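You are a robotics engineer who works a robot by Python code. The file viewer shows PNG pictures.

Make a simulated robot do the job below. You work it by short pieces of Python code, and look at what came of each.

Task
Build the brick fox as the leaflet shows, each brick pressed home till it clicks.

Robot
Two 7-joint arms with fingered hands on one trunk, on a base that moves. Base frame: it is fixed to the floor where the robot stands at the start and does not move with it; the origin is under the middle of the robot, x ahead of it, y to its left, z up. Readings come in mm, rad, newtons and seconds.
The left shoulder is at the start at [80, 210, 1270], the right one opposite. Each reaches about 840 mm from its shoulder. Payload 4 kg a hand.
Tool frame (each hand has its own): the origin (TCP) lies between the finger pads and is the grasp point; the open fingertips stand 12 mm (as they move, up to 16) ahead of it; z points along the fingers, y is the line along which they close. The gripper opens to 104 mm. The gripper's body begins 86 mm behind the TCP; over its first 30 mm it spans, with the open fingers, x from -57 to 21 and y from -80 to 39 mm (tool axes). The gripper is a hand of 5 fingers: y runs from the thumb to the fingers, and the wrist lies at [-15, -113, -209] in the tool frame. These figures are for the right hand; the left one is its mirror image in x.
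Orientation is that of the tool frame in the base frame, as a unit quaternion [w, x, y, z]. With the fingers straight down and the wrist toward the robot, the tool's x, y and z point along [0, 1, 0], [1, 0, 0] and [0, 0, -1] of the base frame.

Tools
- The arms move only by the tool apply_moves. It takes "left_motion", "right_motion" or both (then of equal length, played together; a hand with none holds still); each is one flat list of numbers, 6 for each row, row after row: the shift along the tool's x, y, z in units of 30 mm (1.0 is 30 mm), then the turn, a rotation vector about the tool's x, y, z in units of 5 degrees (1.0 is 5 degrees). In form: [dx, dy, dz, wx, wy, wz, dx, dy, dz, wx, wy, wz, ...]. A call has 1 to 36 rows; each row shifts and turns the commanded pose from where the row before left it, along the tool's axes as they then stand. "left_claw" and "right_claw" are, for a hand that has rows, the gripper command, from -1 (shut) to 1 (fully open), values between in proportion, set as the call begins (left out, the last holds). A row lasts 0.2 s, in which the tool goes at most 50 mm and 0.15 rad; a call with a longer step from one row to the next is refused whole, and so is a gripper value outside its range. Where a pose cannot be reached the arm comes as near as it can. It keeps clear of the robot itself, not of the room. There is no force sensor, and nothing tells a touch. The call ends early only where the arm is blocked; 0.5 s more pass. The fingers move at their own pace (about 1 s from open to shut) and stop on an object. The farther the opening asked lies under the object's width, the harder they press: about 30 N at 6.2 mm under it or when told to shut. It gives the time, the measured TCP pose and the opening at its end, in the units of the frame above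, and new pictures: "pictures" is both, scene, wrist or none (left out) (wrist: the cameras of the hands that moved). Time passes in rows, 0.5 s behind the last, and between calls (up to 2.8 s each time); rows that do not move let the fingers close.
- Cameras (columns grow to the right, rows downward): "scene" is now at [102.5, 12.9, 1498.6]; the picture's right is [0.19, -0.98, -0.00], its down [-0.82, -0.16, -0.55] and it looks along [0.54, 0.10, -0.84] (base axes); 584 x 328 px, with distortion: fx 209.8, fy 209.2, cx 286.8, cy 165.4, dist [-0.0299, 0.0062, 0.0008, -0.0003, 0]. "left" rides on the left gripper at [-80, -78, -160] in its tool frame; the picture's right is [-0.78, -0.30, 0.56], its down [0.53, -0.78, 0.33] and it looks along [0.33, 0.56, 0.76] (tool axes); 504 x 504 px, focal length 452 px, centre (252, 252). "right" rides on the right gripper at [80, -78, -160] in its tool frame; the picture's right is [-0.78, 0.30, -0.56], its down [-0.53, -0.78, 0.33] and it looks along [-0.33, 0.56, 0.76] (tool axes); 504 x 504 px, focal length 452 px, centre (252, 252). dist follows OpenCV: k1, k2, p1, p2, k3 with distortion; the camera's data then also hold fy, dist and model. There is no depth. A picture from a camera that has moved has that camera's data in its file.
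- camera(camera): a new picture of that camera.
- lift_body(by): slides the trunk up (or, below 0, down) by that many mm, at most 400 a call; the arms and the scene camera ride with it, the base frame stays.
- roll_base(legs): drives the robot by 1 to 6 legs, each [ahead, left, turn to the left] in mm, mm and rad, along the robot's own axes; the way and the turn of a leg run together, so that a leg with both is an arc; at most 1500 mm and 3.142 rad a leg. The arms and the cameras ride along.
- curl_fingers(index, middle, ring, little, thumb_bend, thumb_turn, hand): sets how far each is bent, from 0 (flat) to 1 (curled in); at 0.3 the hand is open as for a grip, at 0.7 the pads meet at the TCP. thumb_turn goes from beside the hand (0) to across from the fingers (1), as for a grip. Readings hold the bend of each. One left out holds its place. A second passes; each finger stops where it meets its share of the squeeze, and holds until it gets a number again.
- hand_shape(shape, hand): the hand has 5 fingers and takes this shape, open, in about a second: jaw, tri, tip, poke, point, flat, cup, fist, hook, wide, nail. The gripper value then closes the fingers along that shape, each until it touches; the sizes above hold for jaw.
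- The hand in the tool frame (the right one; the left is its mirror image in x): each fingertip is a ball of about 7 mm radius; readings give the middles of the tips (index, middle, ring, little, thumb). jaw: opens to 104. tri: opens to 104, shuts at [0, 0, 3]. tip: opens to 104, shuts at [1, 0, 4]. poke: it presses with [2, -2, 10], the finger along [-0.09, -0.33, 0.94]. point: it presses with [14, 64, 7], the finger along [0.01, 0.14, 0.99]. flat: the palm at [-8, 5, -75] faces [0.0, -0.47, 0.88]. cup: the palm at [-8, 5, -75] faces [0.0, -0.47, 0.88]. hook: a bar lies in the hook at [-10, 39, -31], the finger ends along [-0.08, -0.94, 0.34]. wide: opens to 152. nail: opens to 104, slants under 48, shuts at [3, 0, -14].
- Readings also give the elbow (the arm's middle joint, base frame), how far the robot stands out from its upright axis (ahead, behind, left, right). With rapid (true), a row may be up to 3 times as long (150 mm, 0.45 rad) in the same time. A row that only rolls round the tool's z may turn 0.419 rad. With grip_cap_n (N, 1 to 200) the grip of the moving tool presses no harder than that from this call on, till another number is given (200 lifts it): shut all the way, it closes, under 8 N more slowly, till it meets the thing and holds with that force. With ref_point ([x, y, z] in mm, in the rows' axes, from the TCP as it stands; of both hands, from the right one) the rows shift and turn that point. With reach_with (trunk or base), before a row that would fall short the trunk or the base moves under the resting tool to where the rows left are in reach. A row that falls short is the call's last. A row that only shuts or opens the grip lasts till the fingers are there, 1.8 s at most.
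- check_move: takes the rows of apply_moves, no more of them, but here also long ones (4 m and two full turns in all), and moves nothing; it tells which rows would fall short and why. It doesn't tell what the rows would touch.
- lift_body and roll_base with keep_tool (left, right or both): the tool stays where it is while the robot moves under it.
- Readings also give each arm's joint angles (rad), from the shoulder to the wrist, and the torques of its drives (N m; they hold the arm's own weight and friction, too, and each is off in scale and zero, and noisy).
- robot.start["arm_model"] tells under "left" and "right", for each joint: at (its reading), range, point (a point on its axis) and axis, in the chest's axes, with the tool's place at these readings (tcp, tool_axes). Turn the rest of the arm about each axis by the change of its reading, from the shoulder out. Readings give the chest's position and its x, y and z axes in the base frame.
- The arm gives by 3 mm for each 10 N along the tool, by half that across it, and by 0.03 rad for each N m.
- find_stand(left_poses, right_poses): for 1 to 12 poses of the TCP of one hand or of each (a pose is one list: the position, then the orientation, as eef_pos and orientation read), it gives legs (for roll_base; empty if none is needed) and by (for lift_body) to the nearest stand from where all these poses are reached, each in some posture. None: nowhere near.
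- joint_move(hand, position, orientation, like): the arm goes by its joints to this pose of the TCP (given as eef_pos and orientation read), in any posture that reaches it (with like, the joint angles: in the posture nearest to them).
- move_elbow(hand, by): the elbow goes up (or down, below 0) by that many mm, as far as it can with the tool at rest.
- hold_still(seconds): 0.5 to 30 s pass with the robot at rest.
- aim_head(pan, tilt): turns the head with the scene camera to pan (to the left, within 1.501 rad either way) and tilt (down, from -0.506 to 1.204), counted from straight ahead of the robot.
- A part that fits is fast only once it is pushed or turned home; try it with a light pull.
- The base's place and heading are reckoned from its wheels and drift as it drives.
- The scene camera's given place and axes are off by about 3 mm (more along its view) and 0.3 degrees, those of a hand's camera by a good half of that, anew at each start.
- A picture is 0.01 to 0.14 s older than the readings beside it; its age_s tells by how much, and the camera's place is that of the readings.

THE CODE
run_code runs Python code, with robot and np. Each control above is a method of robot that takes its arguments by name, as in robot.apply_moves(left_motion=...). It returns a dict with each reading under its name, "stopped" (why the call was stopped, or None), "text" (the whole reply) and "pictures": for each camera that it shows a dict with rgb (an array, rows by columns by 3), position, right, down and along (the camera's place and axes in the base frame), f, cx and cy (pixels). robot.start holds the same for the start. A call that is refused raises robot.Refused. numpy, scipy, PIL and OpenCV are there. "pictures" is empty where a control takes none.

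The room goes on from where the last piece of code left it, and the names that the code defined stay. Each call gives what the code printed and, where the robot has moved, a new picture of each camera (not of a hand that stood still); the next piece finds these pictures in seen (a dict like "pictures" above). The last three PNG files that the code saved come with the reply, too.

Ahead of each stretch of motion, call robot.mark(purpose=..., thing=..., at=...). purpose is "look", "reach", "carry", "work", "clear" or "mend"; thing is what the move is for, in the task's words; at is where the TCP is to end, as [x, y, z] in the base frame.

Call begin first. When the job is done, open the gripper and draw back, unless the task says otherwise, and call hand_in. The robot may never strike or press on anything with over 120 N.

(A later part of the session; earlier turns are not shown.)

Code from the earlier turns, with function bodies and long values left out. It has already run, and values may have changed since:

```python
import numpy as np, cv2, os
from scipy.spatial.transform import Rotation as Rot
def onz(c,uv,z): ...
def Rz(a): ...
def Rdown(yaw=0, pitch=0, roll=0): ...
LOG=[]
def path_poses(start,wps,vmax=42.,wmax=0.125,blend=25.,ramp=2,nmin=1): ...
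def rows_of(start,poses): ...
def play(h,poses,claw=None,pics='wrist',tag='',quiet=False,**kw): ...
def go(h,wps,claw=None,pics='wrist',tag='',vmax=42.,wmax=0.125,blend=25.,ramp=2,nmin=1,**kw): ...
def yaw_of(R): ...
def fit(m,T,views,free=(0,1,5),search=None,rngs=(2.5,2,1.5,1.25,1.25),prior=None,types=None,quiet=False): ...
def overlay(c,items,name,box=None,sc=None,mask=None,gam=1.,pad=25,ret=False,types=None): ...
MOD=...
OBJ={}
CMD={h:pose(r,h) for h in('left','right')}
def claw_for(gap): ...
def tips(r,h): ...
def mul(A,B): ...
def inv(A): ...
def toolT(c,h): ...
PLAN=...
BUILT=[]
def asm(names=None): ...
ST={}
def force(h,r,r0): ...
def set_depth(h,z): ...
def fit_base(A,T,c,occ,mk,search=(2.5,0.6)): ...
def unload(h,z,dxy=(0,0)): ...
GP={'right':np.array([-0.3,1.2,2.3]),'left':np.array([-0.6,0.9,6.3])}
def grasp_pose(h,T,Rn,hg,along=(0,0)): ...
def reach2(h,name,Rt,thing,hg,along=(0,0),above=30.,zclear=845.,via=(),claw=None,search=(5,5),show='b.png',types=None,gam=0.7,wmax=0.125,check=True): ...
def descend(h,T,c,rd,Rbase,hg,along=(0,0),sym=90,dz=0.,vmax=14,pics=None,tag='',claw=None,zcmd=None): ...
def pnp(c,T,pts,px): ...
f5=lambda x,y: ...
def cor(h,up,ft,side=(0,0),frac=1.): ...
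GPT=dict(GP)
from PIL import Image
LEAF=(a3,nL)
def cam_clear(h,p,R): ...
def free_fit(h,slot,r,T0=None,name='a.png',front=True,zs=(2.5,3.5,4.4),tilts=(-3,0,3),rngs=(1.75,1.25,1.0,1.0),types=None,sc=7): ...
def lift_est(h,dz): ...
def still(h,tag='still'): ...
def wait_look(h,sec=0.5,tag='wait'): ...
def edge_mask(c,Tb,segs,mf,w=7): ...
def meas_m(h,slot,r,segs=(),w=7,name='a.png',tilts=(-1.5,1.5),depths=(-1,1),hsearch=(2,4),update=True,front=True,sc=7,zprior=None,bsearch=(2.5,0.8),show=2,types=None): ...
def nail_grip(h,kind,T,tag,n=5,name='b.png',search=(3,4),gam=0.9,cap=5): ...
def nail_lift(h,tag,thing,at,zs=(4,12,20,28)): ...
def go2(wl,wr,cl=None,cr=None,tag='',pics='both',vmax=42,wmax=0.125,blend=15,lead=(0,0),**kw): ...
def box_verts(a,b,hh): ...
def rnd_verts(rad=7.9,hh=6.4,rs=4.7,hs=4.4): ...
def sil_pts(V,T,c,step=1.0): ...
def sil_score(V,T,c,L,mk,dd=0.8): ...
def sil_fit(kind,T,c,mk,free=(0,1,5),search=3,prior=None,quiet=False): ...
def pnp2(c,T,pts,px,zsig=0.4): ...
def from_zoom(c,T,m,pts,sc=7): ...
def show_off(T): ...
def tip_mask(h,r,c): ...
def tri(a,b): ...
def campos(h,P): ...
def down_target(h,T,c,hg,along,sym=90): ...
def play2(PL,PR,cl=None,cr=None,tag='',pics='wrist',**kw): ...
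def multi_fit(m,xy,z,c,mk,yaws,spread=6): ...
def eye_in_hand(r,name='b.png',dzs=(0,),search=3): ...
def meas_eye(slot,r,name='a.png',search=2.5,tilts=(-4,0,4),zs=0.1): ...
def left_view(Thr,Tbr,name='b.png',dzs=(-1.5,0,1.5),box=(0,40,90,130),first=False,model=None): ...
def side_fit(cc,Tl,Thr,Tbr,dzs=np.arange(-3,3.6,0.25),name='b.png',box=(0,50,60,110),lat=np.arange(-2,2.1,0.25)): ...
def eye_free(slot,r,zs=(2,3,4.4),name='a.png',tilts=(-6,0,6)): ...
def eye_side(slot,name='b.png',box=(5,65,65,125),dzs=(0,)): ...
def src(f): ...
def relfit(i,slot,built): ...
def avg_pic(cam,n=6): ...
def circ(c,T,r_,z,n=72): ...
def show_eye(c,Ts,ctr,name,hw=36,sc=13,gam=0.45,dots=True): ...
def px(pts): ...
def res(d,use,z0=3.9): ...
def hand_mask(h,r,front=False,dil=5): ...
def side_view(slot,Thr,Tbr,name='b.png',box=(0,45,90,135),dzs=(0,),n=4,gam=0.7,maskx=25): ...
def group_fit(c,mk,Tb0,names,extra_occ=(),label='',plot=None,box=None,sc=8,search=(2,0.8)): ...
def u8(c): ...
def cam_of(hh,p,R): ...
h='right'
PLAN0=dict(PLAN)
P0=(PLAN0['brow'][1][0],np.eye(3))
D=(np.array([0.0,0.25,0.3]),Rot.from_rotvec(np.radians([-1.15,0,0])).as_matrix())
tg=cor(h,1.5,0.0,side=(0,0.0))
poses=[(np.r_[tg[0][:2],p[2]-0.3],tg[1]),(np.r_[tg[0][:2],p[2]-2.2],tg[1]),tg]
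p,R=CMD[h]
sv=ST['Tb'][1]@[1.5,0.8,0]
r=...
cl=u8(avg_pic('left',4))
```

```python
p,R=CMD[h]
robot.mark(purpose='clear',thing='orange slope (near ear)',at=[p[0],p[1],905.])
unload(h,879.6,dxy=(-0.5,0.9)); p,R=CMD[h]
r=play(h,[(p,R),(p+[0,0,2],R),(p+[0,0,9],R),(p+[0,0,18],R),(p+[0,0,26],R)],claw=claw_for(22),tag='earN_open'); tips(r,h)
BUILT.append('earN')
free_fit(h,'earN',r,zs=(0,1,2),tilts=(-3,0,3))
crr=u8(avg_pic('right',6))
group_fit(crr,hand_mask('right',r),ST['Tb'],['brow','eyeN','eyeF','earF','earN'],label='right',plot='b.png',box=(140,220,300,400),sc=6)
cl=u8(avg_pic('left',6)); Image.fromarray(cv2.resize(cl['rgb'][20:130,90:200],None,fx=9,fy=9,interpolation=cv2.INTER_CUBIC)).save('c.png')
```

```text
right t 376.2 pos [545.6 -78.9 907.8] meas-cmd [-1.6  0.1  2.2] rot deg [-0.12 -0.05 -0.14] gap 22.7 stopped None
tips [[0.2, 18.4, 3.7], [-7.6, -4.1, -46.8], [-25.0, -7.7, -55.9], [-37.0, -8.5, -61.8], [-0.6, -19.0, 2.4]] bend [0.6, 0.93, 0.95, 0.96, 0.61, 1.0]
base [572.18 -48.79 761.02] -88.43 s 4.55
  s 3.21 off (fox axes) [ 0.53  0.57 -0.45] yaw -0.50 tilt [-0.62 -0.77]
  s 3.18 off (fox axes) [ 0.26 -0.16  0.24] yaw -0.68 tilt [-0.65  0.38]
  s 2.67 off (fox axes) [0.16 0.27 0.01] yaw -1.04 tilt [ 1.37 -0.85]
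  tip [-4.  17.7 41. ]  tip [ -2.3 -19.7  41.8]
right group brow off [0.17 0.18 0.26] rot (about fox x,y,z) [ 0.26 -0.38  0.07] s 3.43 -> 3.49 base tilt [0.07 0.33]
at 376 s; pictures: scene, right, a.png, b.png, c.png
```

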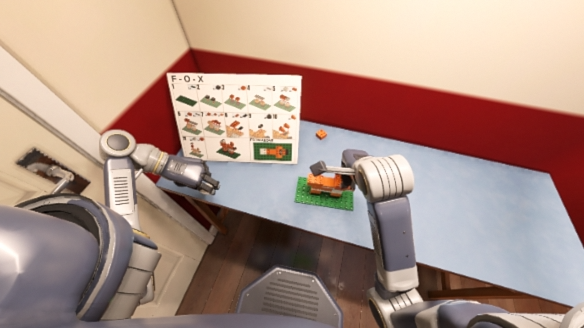

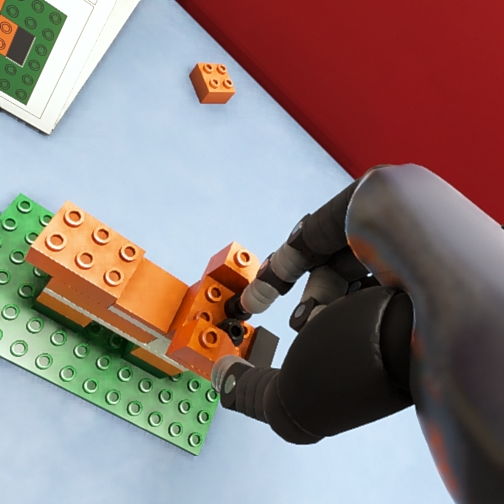

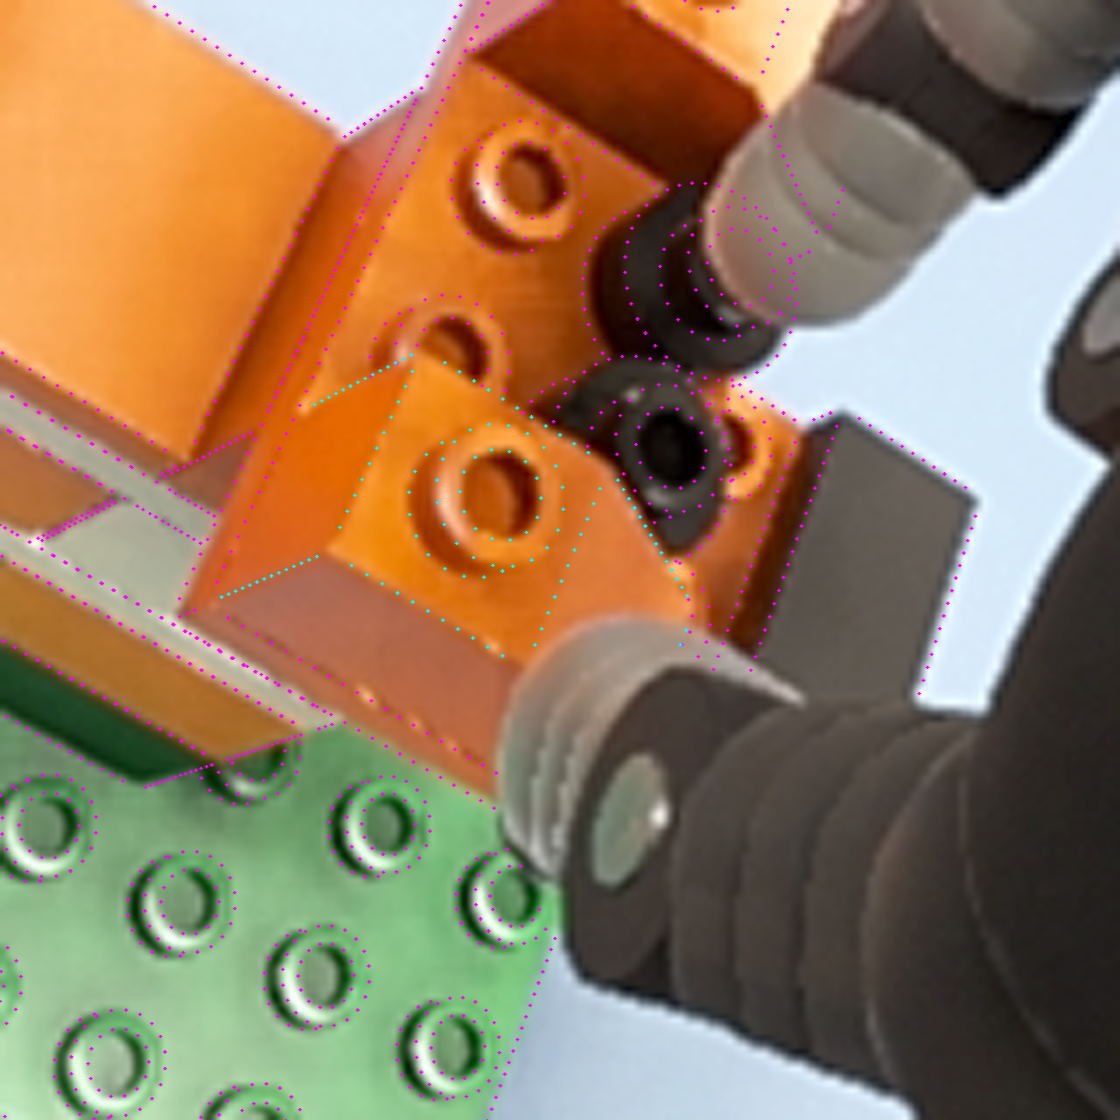

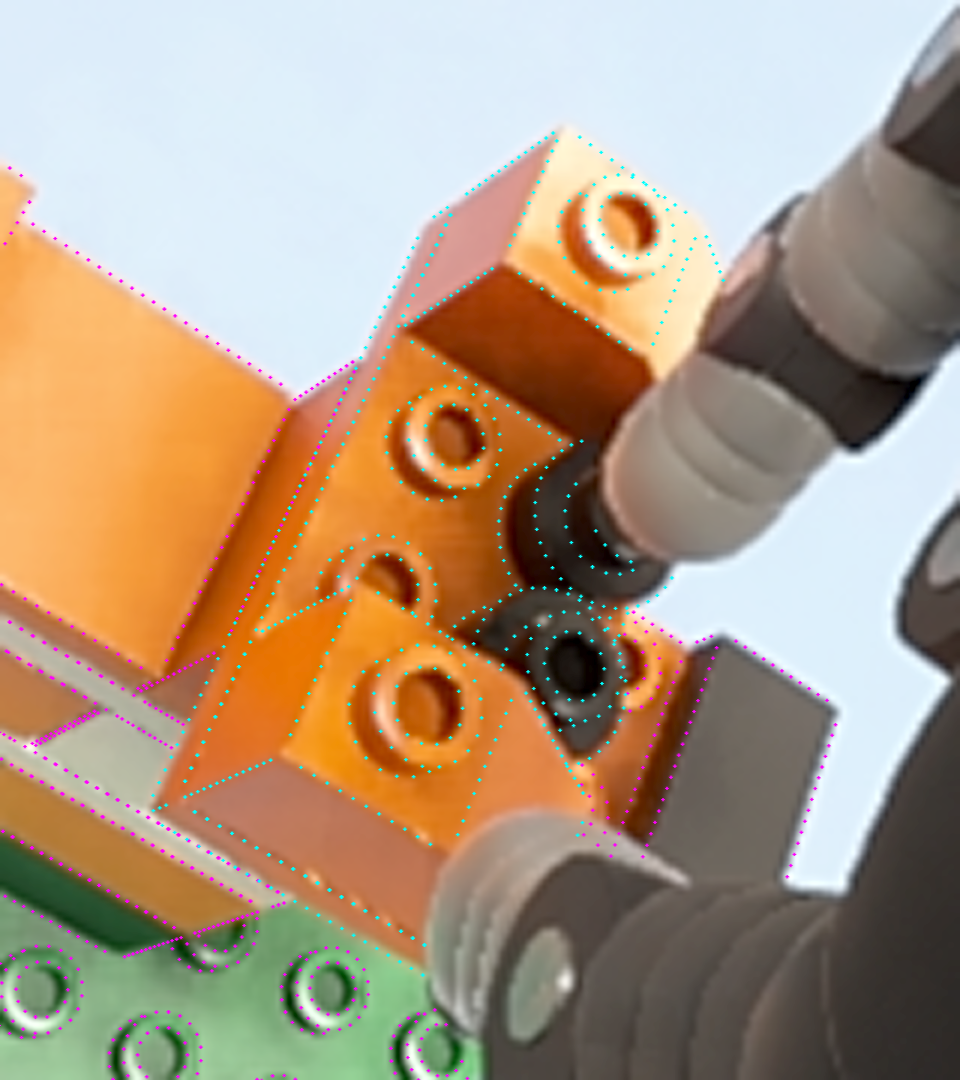

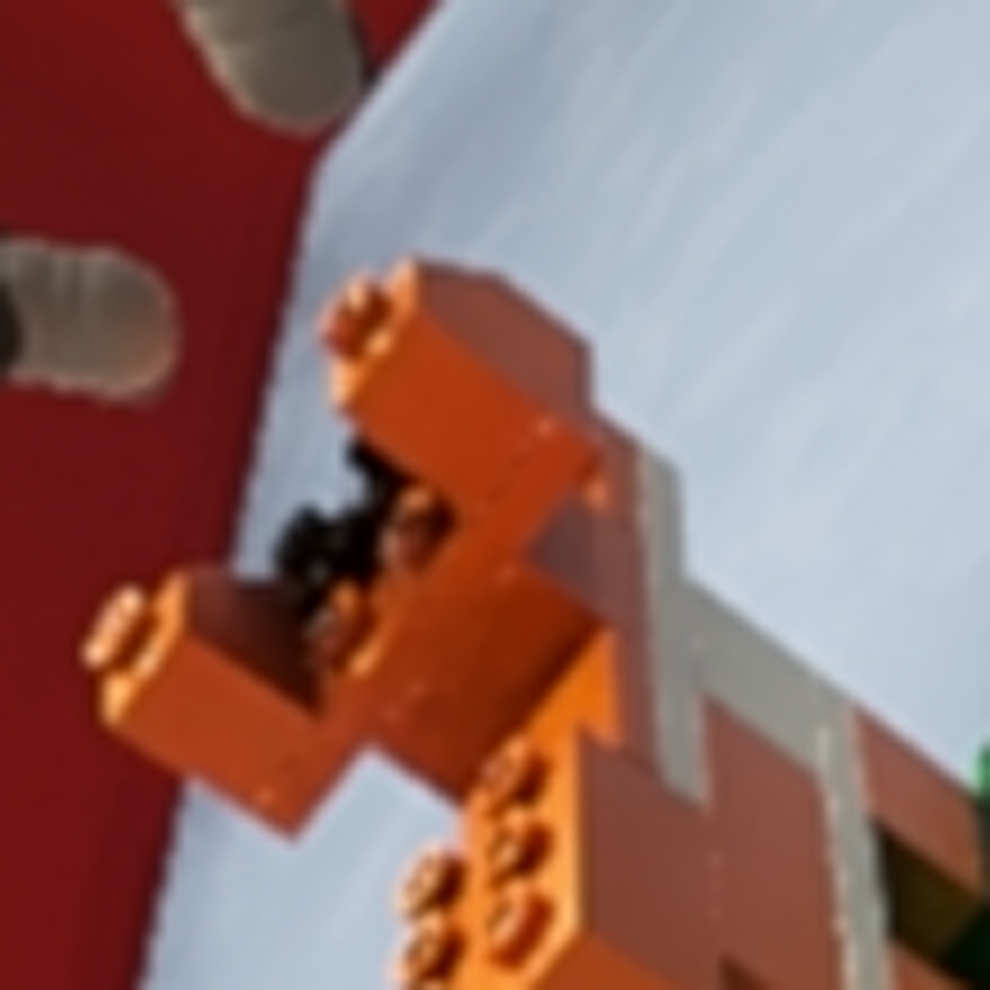

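```python
B_=list(BUILT)
def gf(tag,built,names,Tb0,occ=()):
    i=[k for k,l in enumerate(LOG) if l['tag']==tag and l['cam']=='right'][-1]; BUILT[:]=built
    try: group_fit(LOG[i]['c'],hand_mask('right',LOG[i]['r']),Tb0,names,extra_occ=occ,label=tag,search=(3,1))
    finally: BUILT[:]=B_
b0=[n for n in B_ if n not in('earF','earN')]; g0=['brow','eyeN','eyeF']
Tq=(np.array([571.5,-47.4,760.6]),Rz(-86.9)); oc=lambda s,z:[(MOD['s12'],mul((Tq[0]+[0,0,z],Tq[1]),PLAN[s][1]))]
gf('eyeN_up',b0,g0,(np.array([569.9,-42.4,760.5]),Rz(-87)))
gf('earF_hover',b0,g0,Tq,oc('earF',10)); gf('earF_touch',b0,g0,Tq,oc('earF',2.5)); gf('earF_open',b0,g0,Tq,oc('earF',1))
gf('earF_up',b0,g0,Tq,oc('earF',0)); gf('earN_hover',b0+['earF'],g0+['earF'],Tq,oc('earN',13)); gf('earN_press',b0+['earF'],g0+['earF'],(np.array([569.94,-44.8,760.65]),Rz(-87)),oc('earN',0))
gf('earN_open',B_,g0+['earF','earN'],ST['Tb']); gf('earN_open',b0+['earF'],g0+['earF'],ST['Tb'],[(MOD['s12'],mul(ST['Tb'],PLAN['earN'][1]))])
mkl=hand_mask('left',r); Tl=fit(asm(),(np.array([566,-47.,758.]),Rz(-88.4)),[(cl,(),mkl)],search=(8,1.5)); 
group_fit(cl,mkl,Tl,g0+['earF','earN'],label='left',plot='a.png',box=(90,20,260,190),sc=6)
```

```text
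eyeN_up group brow off [ 0.08  0.08 -0.22] rot (about fox x,y,z) [-0.05 -0.56  0.  ] s 3.58 -> 3.62 base tilt [0.04 0.56]
earF_hover group brow off [0.29 0.11 0.31] rot (about fox x,y,z) [-0.23 -0.16  0.09] s 3.17 -> 3.70 base tilt [0.02 0.29]
earF_touch group brow off [0.27 0.06 0.2 ] rot (about fox x,y,z) [-0.02 -0.06  0.09] s 3.22 -> 3.53 base tilt [0.13 0.34]
earF_open group brow off [0.24 0.07 0.33] rot (about fox x,y,z) [ 0.14 -0.25  0.06] s 3.33 -> 3.53 base tilt [0.06 0.37]
earF_up group brow off [0.2  0.39 0.2 ] rot (about fox x,y,z) [-1.17 -0.33  0.13] s 2.88 -> 3.74 base tilt [0.15 0.34]
earN_hover group brow off [0.17 0.27 0.79] rot (about fox x,y,z) [-1.45 -0.59  0.09] s 2.51 -> 3.48 base tilt [0.14 0.27]
earN_press group brow off [0.16 0.12 0.33] rot (about fox x,y,z) [ 0.51 -0.62  0.03] s 3.07 -> 3.12 base tilt [0.11 0.31]
earN_open group brow off [0.16 0.15 0.31] rot (about fox x,y,z) [ 0.27 -0.4   0.08] s 3.42 -> 3.49 base tilt [0.07 0.33]
earN_open group brow off [0.16 0.14 0.35] rot (about fox x,y,z) [ 0.36 -0.58  0.02] s 3.07 -> 3.12 base tilt [0.07 0.33]
fit [564.31 -47.59 758.  ] yaw -88.64 tilt [-0.  0.] n 4269 med 0.28
left group brow off [-0.02  0.12  0.14] rot (about fox x,y,z) [-0.2   1.8   0.12] s 3.03 -> 3.12 base tilt [0.24 0.54]
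at 376 s; pictures: a.png
```

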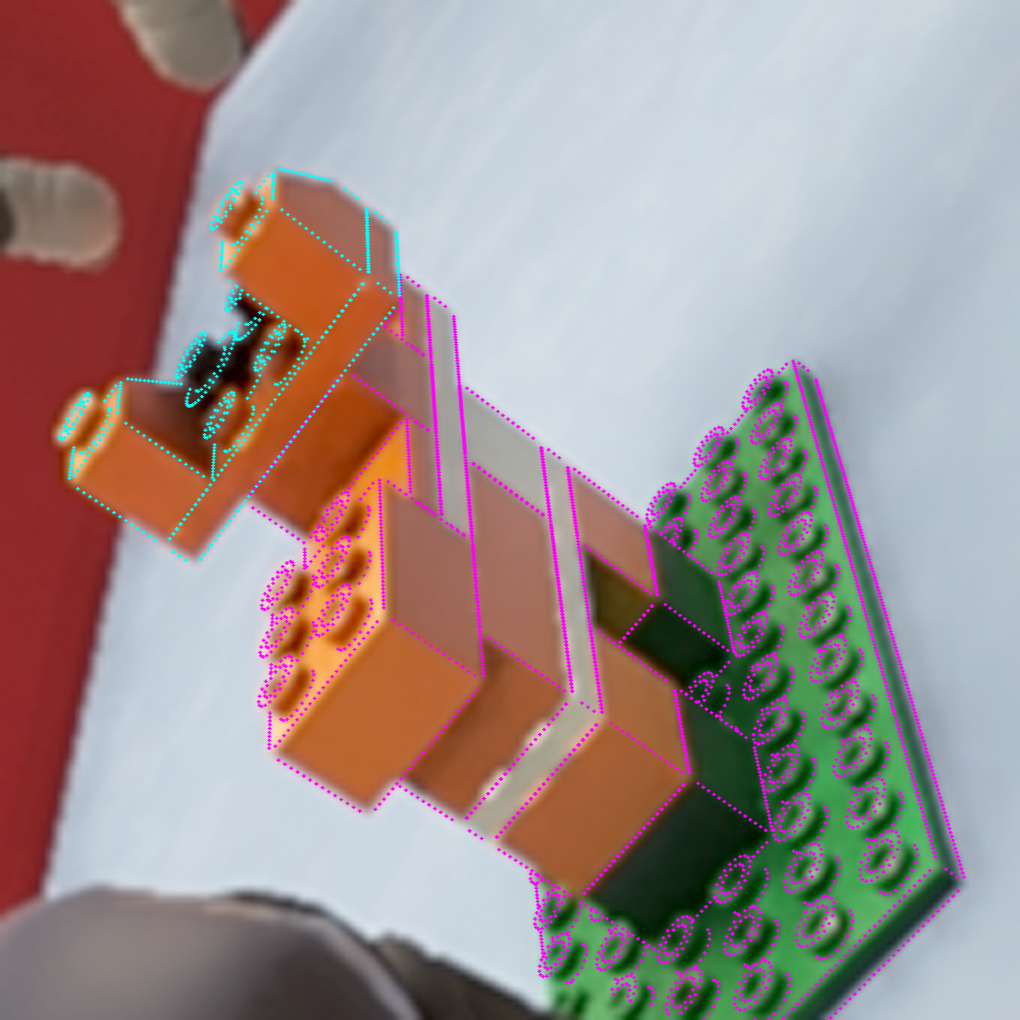

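```python
p,R=CMD[h]; Tb=ST['Tb']; Tt=ST['Tt']; Gb=mul(Tb,(np.array([32,0,102.4]),np.eye(3))); cur=Gb[1].T@(Tt[0]-Gb[0]); print('TCP now',np.round(cur,1))
sv=Gb[1]@(np.array([9.3,0.3,21.0])-cur); print(sv); ST['r0']=r
robot.mark(purpose='work',thing='brow plate and eyes',at=(p+sv).tolist())
hz=np.r_[sv[:2],0]
r=play(h,[(p+hz*0.3,R),(p+hz*0.7+[0,0,-2],R),(p+hz+[0,0,-7],R),(p+hz+[0,0,-14],R),(p+sv+[0,0,4],R),(p+sv,R)],claw=-1,tag='brow_push1'); tips(r,h); print(force(h,r,ST['r0']))
def where(r,ref,name='a.png',box=(180,250,320,390),sc=7):
    c=r['pictures'][h]; mk=hand_mask(h,r); A=asm(); Tb4,s=fit_base(A,ST['TB'+h],c,(),mk,(3.5,1.0)); Tb=fit(A,Tb4,[(c,(),mk)],free=range(6),prior=(9,9,9,.25,.25,3),quiet=True,rngs=(1.5,1.25)); ST['TB'+h]=Tb4
    Gb=mul(Tb,(np.array(ref,float),np.eye(3))); Tt=toolT(c,h); ST.update(Tb=Tb,Tt=Tt)
    print('base',np.round(Tb[0],1),'%.2f s %.2f'%(yaw_of(Tb[1]),s),'tips',[np.round(Gb[1].T@(Tt[0]+Tt[1]@np.array(r[h+'_fingertips'][k])-Gb[0]),1) for k in (0,4)])
    overlay(c,[(A,Tb)],name,box=box,sc=sc,gam=0.8,mask=mk)
where(r,(32,0,102.4))
cl=u8(avg_pic('left',4)); Image.fromarray(cv2.resize(cl['rgb'][20:130,90:200],None,fx=9,fy=9,interpolation=cv2.INTER_CUBIC)).save('c.png')
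```

```text
TCP now [ -3.3 -24.7  44.5]
[ 25.2228342  -11.92703773 -23.64554408]
right t 377.9 pos [572.2 -89.9 885.2] meas-cmd [-0.2  1.   3.2] rot deg [-0.04 -0.13 -0.22] gap 0.3 stopped None
tips [[1.6, 2.9, 4.2], [-7.5, -3.4, -50.9], [-25.0, -8.0, -58.9], [-36.3, -8.3, -64.3], [0.2, -6.5, 3.0]] bend [0.7, 0.95, 0.97, 0.99, 0.7, 1.0]
[ 0.6  0.1 -0.9]
base [571.2 -45.6 759.7] -88.28 s 4.16 tips [array([ 7.4,  2.8, 18.2]), array([ 9. , -6.5, 19.3])]
at 378 s; pictures: scene, right, a.png, c.png
```

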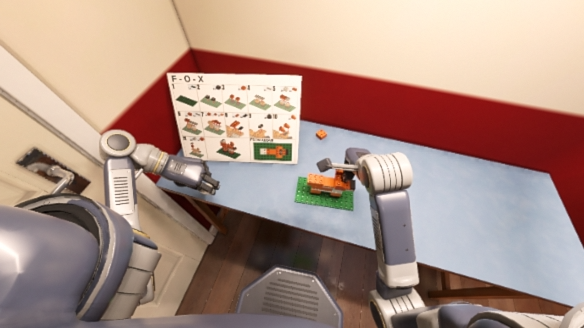

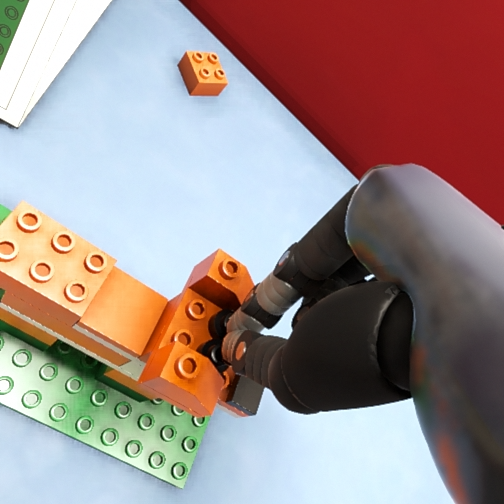

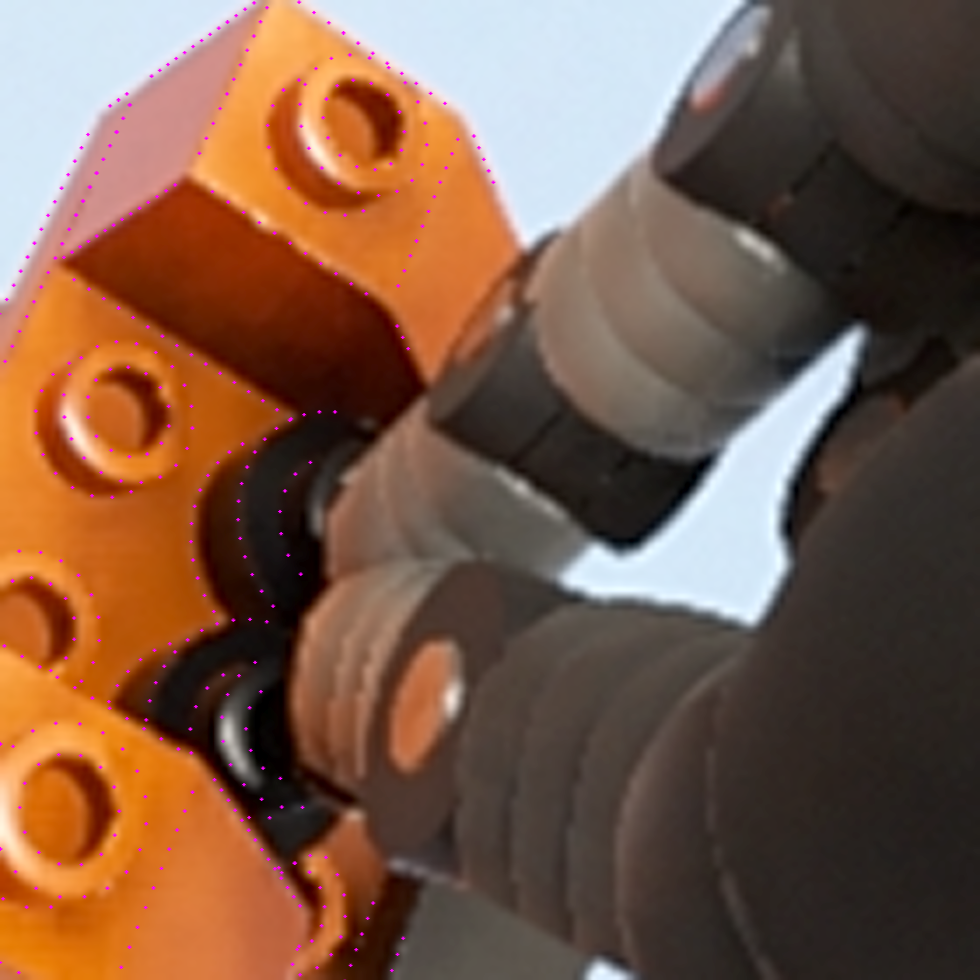

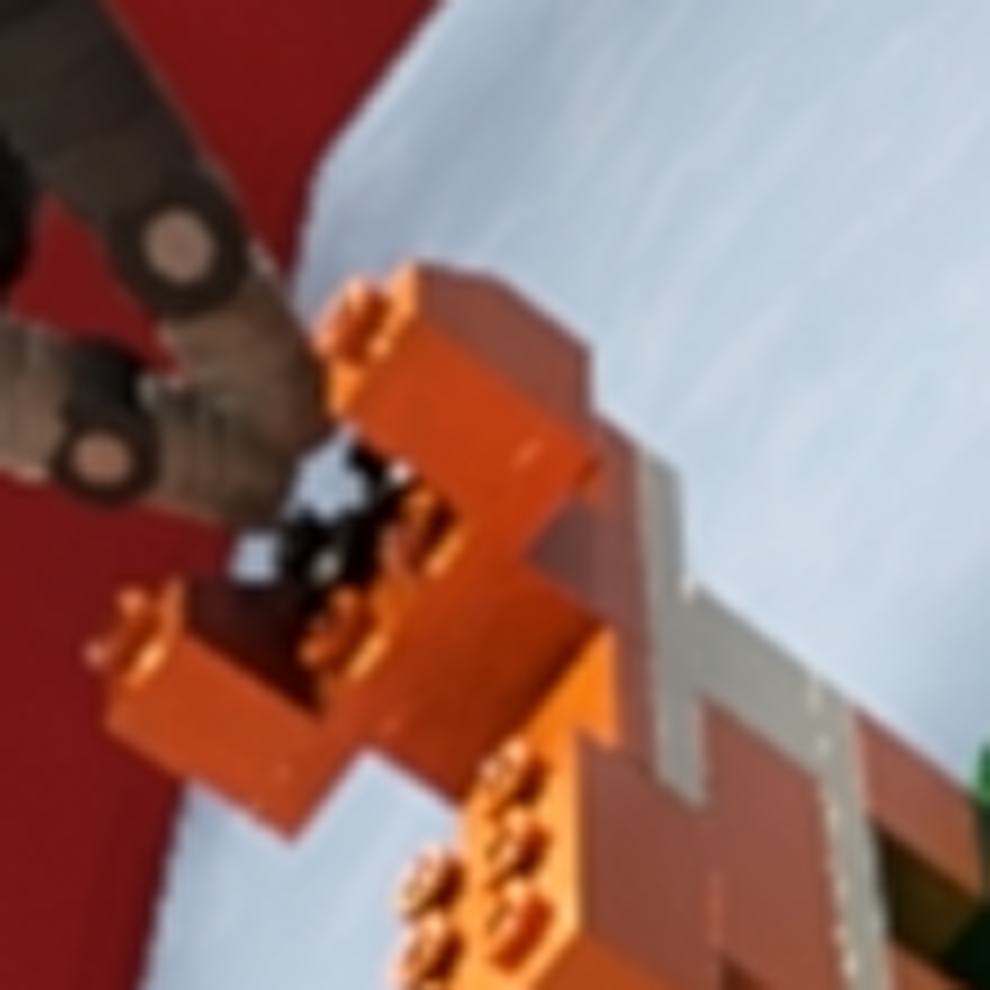

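```python
p,R=CMD[h]; sv=ST['Tb'][1]@[-0.6,1.2,0]; sv[2]=0
r=play(h,[(p+sv+[0,0,-z],R) for z in (0.3,3,6.5,10,13,15,15)],tag='brow_press2'); tips(r,h); print(force(h,r,ST['r0']))
where(r,(32,0,102.4))
cl=u8(avg_pic('left',4)); Image.fromarray(cv2.resize(cl['rgb'][20:130,90:200],None,fx=9,fy=9,interpolation=cv2.INTER_CUBIC)).save('c.png')
```

```text
right t 379.8 pos [572.9 -89.2 885.2] meas-cmd [-0.7  1.1 18.2] rot deg [ 0.38 -0.68 -0.07] gap 0.3 stopped None
tips [[3.6, 4.3, 4.7], [-8.9, -3.6, -51.1], [-24.7, -6.4, -57.6], [-36.0, -8.3, -64.3], [-1.9, -5.0, 3.2]] bend [0.69, 0.95, 0.97, 0.98, 0.7, 1.0]
[  4.9   0.8 -28.7]
base [571.8 -47.4 760.6] -88.41 s 4.08 tips [array([ 4.1,  5. , 17.7]), array([ 9.8, -4.2, 18.9])]
at 380 s; pictures: scene, a.png, c.png
```

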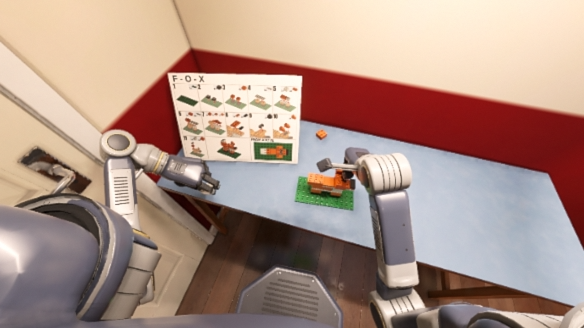

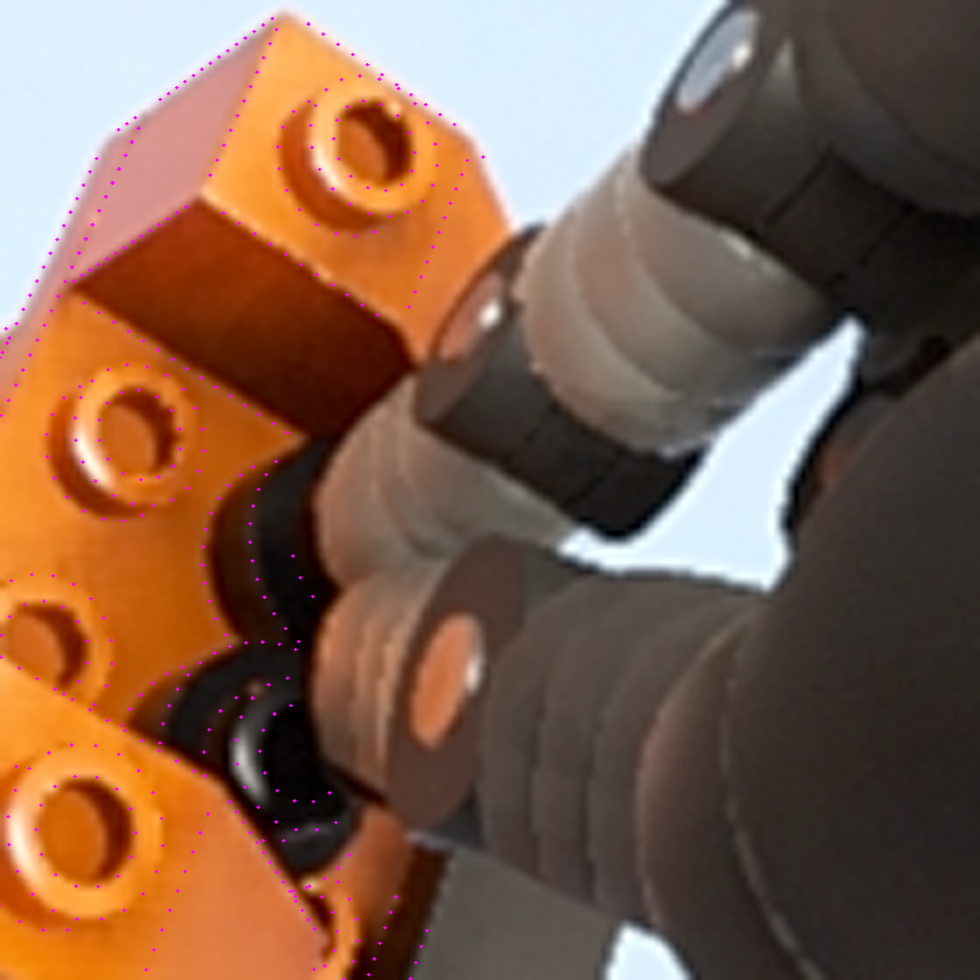

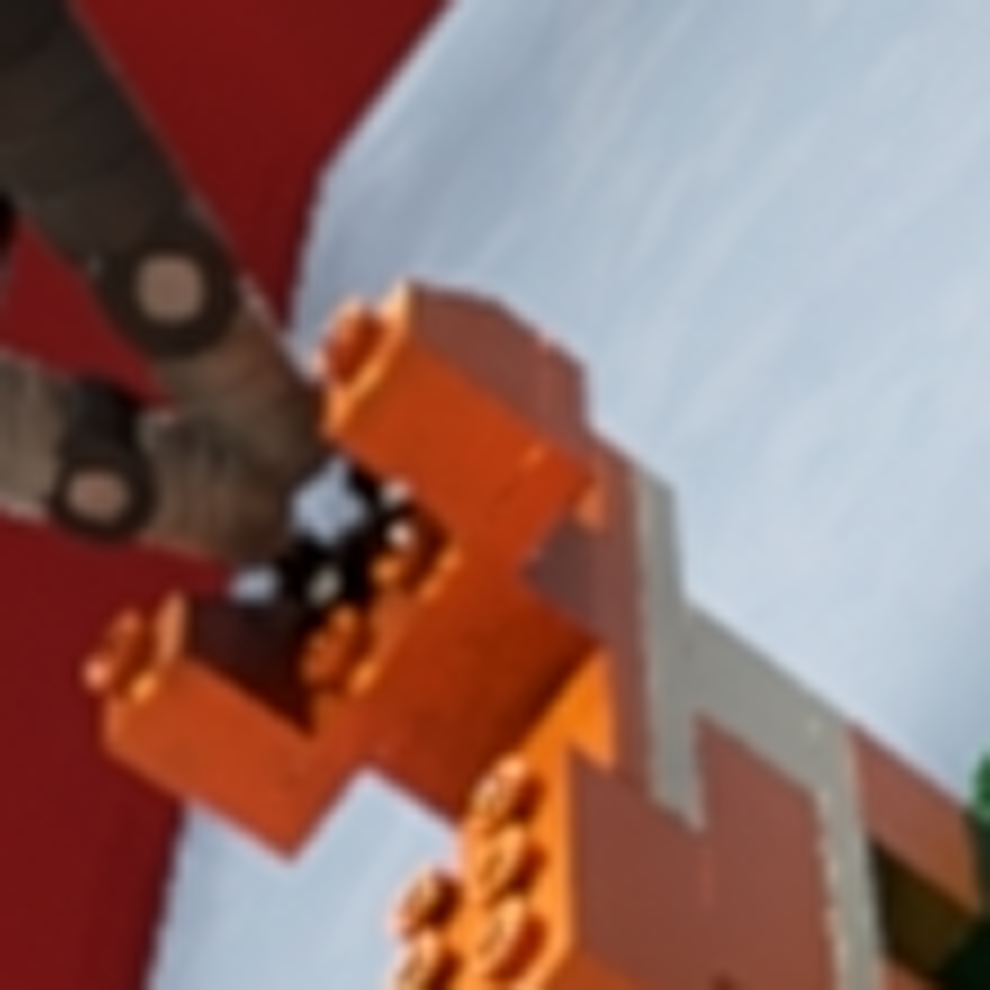

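```python
c=r['pictures'][h]; img=c['rgb'].astype(float); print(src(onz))
pts=[]
for x in range(200,345,12):
    col=img[:200,x]; red=(col[:,0]>col[:,2]*1.5); y=np.argmax(~red); pts.append((x,y-0.5))
P=np.array([onz(c,q,760.2) for q in pts]); print(np.round(P[:,:2],1).tolist())
Tc=multi_fit(MOD['b22'],(824,-11),760.2,c,hand_mask(h,r),[-43,-40,-37],spread=8); overlay(c,[(MOD['b22'],Tc)],'a.png',pad=25,gam=0.9)
print(LEAF)
# an outline of the hand seen from the side
Image.fromarray(cv2.resize(cl['rgb'],None,fx=2,fy=2,interpolation=cv2.INTER_CUBIC)).save('b.png')
```

```text
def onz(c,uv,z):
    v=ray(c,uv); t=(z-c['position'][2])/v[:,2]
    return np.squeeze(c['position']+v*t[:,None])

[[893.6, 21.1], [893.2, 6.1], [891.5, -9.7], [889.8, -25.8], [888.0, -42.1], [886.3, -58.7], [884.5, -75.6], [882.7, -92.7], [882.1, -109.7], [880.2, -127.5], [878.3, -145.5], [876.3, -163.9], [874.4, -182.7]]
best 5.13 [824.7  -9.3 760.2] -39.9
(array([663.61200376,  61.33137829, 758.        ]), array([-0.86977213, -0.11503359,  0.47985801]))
at 380 s; pictures: a.png, b.png
```

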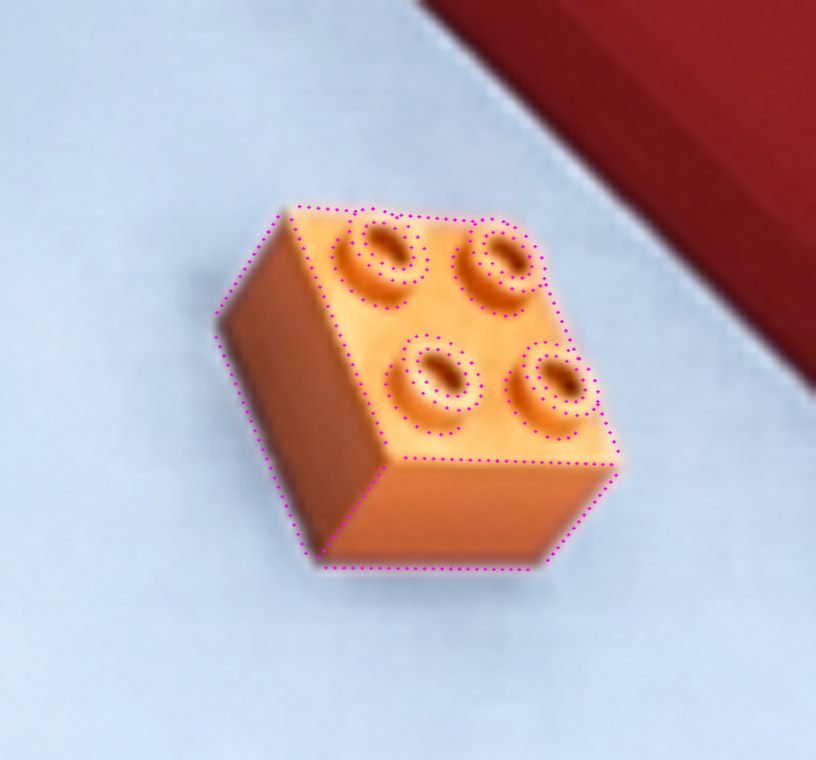

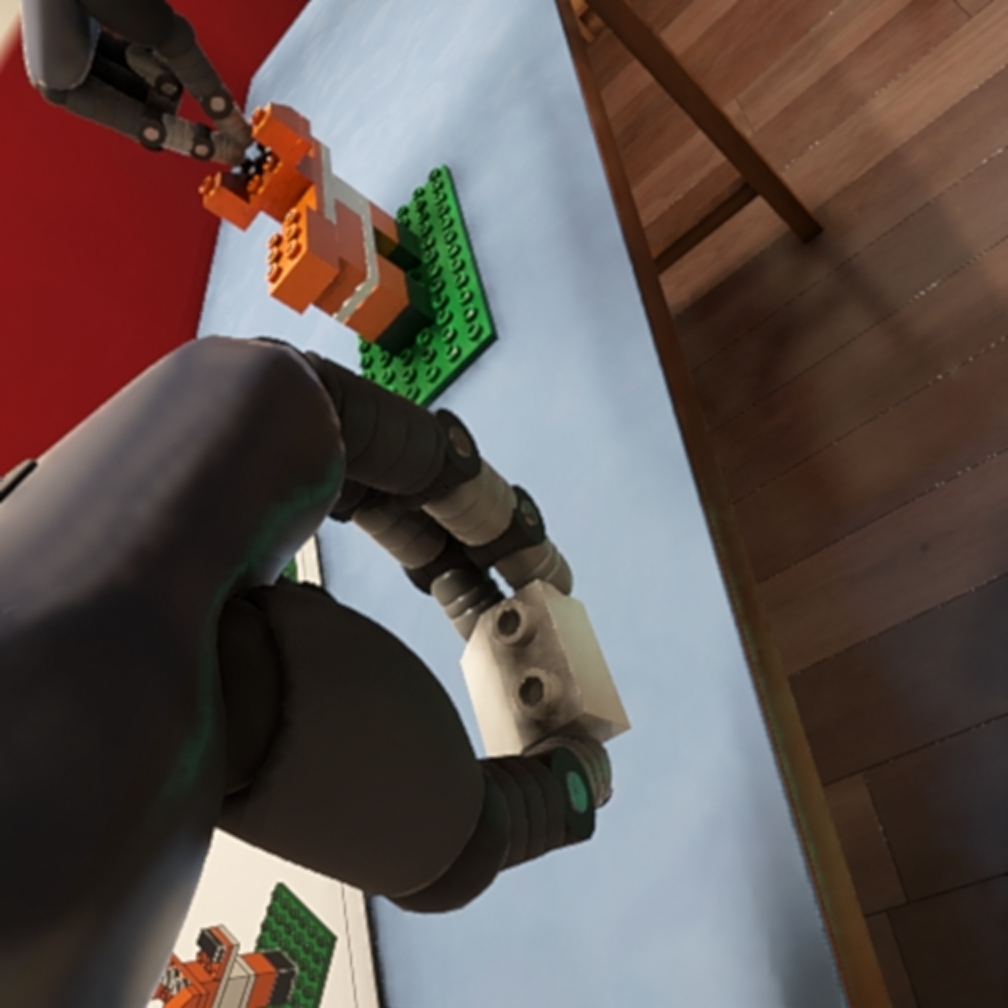

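```python
OBJ['or_c'][1]=Tc; p,R=CMD[h]
robot.mark(purpose='clear',thing='brow plate and eyes',at=[p[0]+4,p[1],916.])
r=play(h,[(p+[0,0,z]+[max(0,z-30)*0.2,0,0],R) for z in (6,13,21,36,49)],tag='brow_up')
crr=u8(avg_pic('right',6)); mk=hand_mask('right',r)
Ta,Tg=group_fit(crr,mk,ST['Tb'],['brow','eyeN','eyeF','earF','earN'],label='right',plot='a.png',box=(90,260,250,440),sc=6,search=(3,1)); ST['TBright']=(Ta[0],Rz(yaw_of(Ta[1]))); print(np.round(Ta[0],1),yaw_of(Ta[1]))
Rt=Rdown(50.1,0,-6); GP['right']=GPT['right'].copy()
g=grasp_pose(h,Tc,Rt,13,(0,0))
print(robot.check_move(right_motion=rows_of(CMD[h],path_poses(CMD[h],[(np.array([700,-50,905.]),Rdown(30,0,-3)),(g+[-3,0,70],Rt),(g,Rt)])))['text'])
```

```text
right t 382.6 pos [576.5 -91.2 916.9] meas-cmd [-0.9 -0.9  0.9] rot deg [-0.2  -0.13 -0.22] gap 0.3 stopped None
right group brow off [ 0.22  0.18 -0.03] rot (about fox x,y,z) [ 0.09 -0.27  0.12] s 3.82 -> 3.85 base tilt [0.14 0.35]
[571.  -47.2 760.7] -88.25768499804325
every row is in reach
right fingertips at the last pose, as now bent (base frame): [[823.0, -5.0, 773.0], [824.0, -14.0, 836.0], [835.0, -25.0, 844.0], [842.0, -34.0, 850.0], [824.0, -14.0, 775.0]]
at 383 s; pictures: scene, right, a.png
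```

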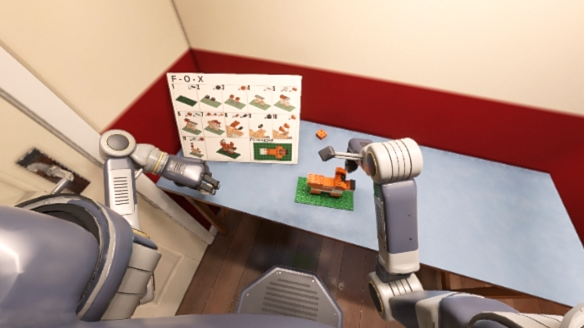

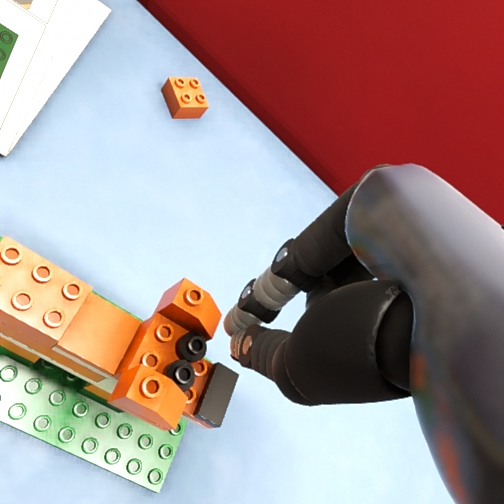

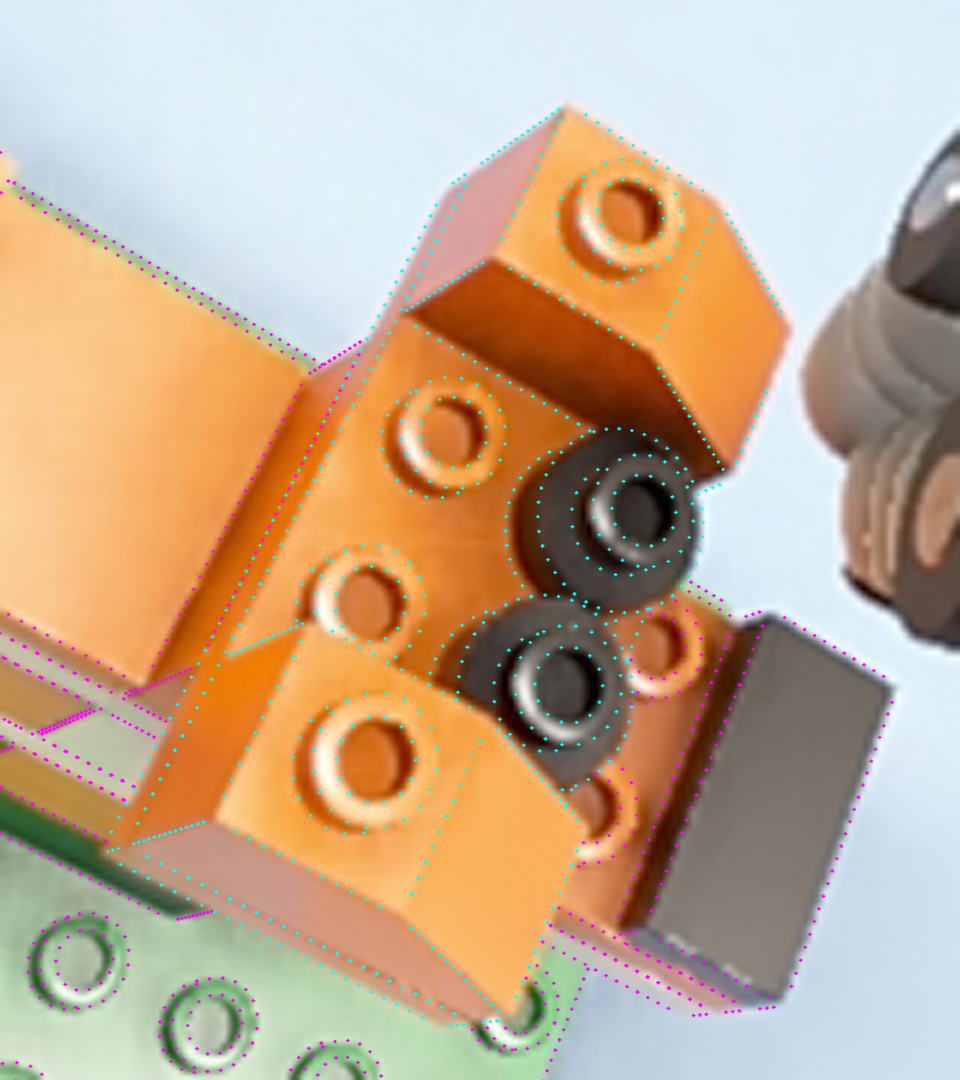

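```python
robot.mark(purpose='reach',thing='orange 2x2 brick (tail)',at=g.tolist())
r=robot.hand_shape(shape='tri',hand='right'); m=MOD['b22']
p,R=CMD[h]
r,c,T=reach2(h,'or_c',Rt,'orange 2x2 brick (tail)',13,above=32,zclear=p[2],via=[((700,-55,912),Rdown(28,0,-3)),(g+[-6,-2,70],Rt)],claw=claw_for(48),gam=0.8)
tips(r,h); print(r['right_elbow'])
```

```text
right t 386.7 pos [822.  -10.6 810. ] meas-cmd [-1.5 -0.7  2.5] rot deg [ 0.03  0.14 -0.02] gap 47.5 stopped None
fit [825.98  -5.85 760.2 ] yaw -40.03 tilt [-0.  0.] n 356 med 0.19
tips [[8.9, 30.4, 4.3], [-9.6, 32.0, 3.7], [-25.2, -6.9, -54.7], [-36.5, -7.6, -61.0], [-0.2, -32.2, 2.3]] bend [0.51, 0.51, 0.95, 0.96, 0.52, 1.0]
[455.9, -181.0, 995.7]
at 387 s; pictures: scene, right, b.png
```

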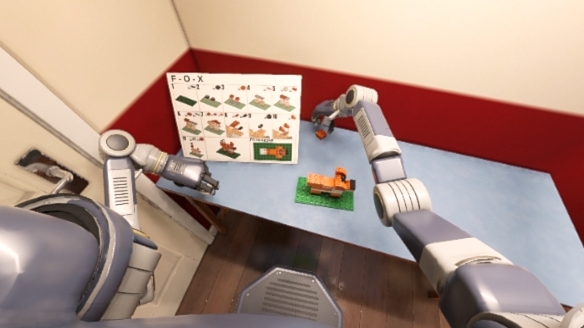

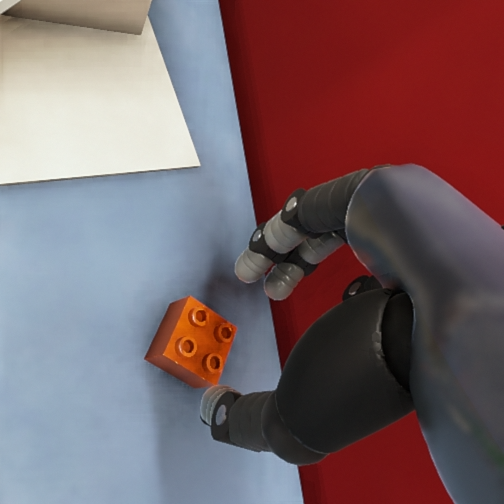

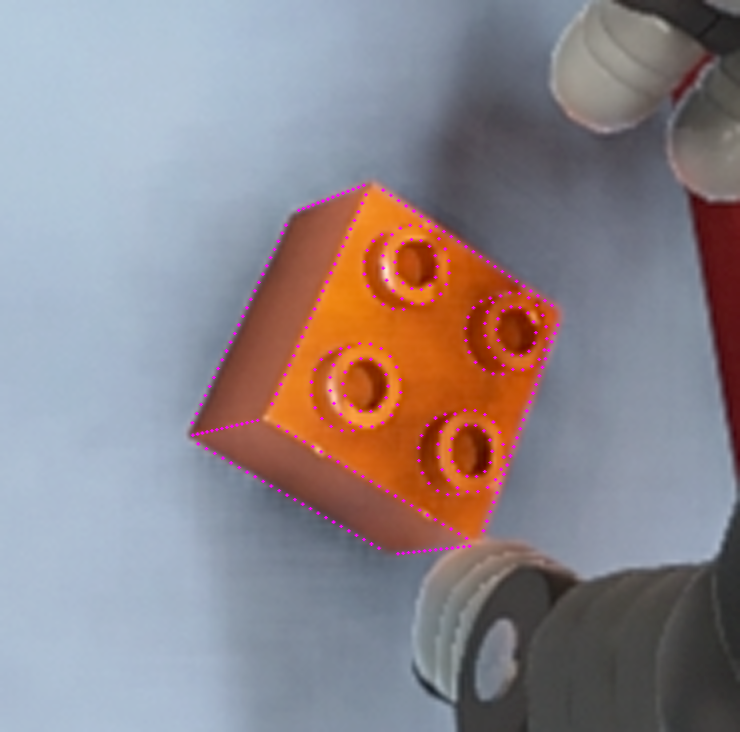

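```python
r=descend(h,T,c,r,None,12.5,(0,0),90,pics='wrist',tag='or_c_down')
c=r['pictures'][h]; Tt=toolT(c,h)
T1=fit(m,T,[(c,(),hand_mask(h,r))],search=(3,3)); T1f=fit(m,T1,[(c,(),hand_mask(h,r))],free=(0,1,2,5))
for Tq in (T1,T1f): print('grip point in piece',np.round(Tq[1].T@(Tt[0]+Tt[1]@GP[h]-Tq[0]),1), 'hand yaw - piece yaw',np.degrees(np.arctan2(Tt[1][1,1],Tt[1][0,1]))-yaw_of(Tq[1]))
overlay(c,[(m,T1f)],'b.png',pad=45,gam=0.8)
```

```text
to [823.   -8.9 771.8] turn 0.09
right t 388.0 pos [822.4  -9.4 774.5] meas-cmd [-0.6 -0.5  2.7] rot deg [ 0.03  0.14 -0.11] gap 47.5 stopped None
fit [823.97  -6.21 760.2 ] yaw -39.80 tilt [-0.  0.] n 360 med 0.18
fit [824.02  -6.21 760.14] yaw -39.80 tilt [-0.  0.] n 360 med 0.18
grip point in piece [ 0.4 -0.  12.2] hand yaw - piece yaw 89.67142095463183
grip point in piece [ 0.3 -0.1 12.3] hand yaw - piece yaw 89.67197656159296
at 388 s; pictures: scene, right, b.png
```

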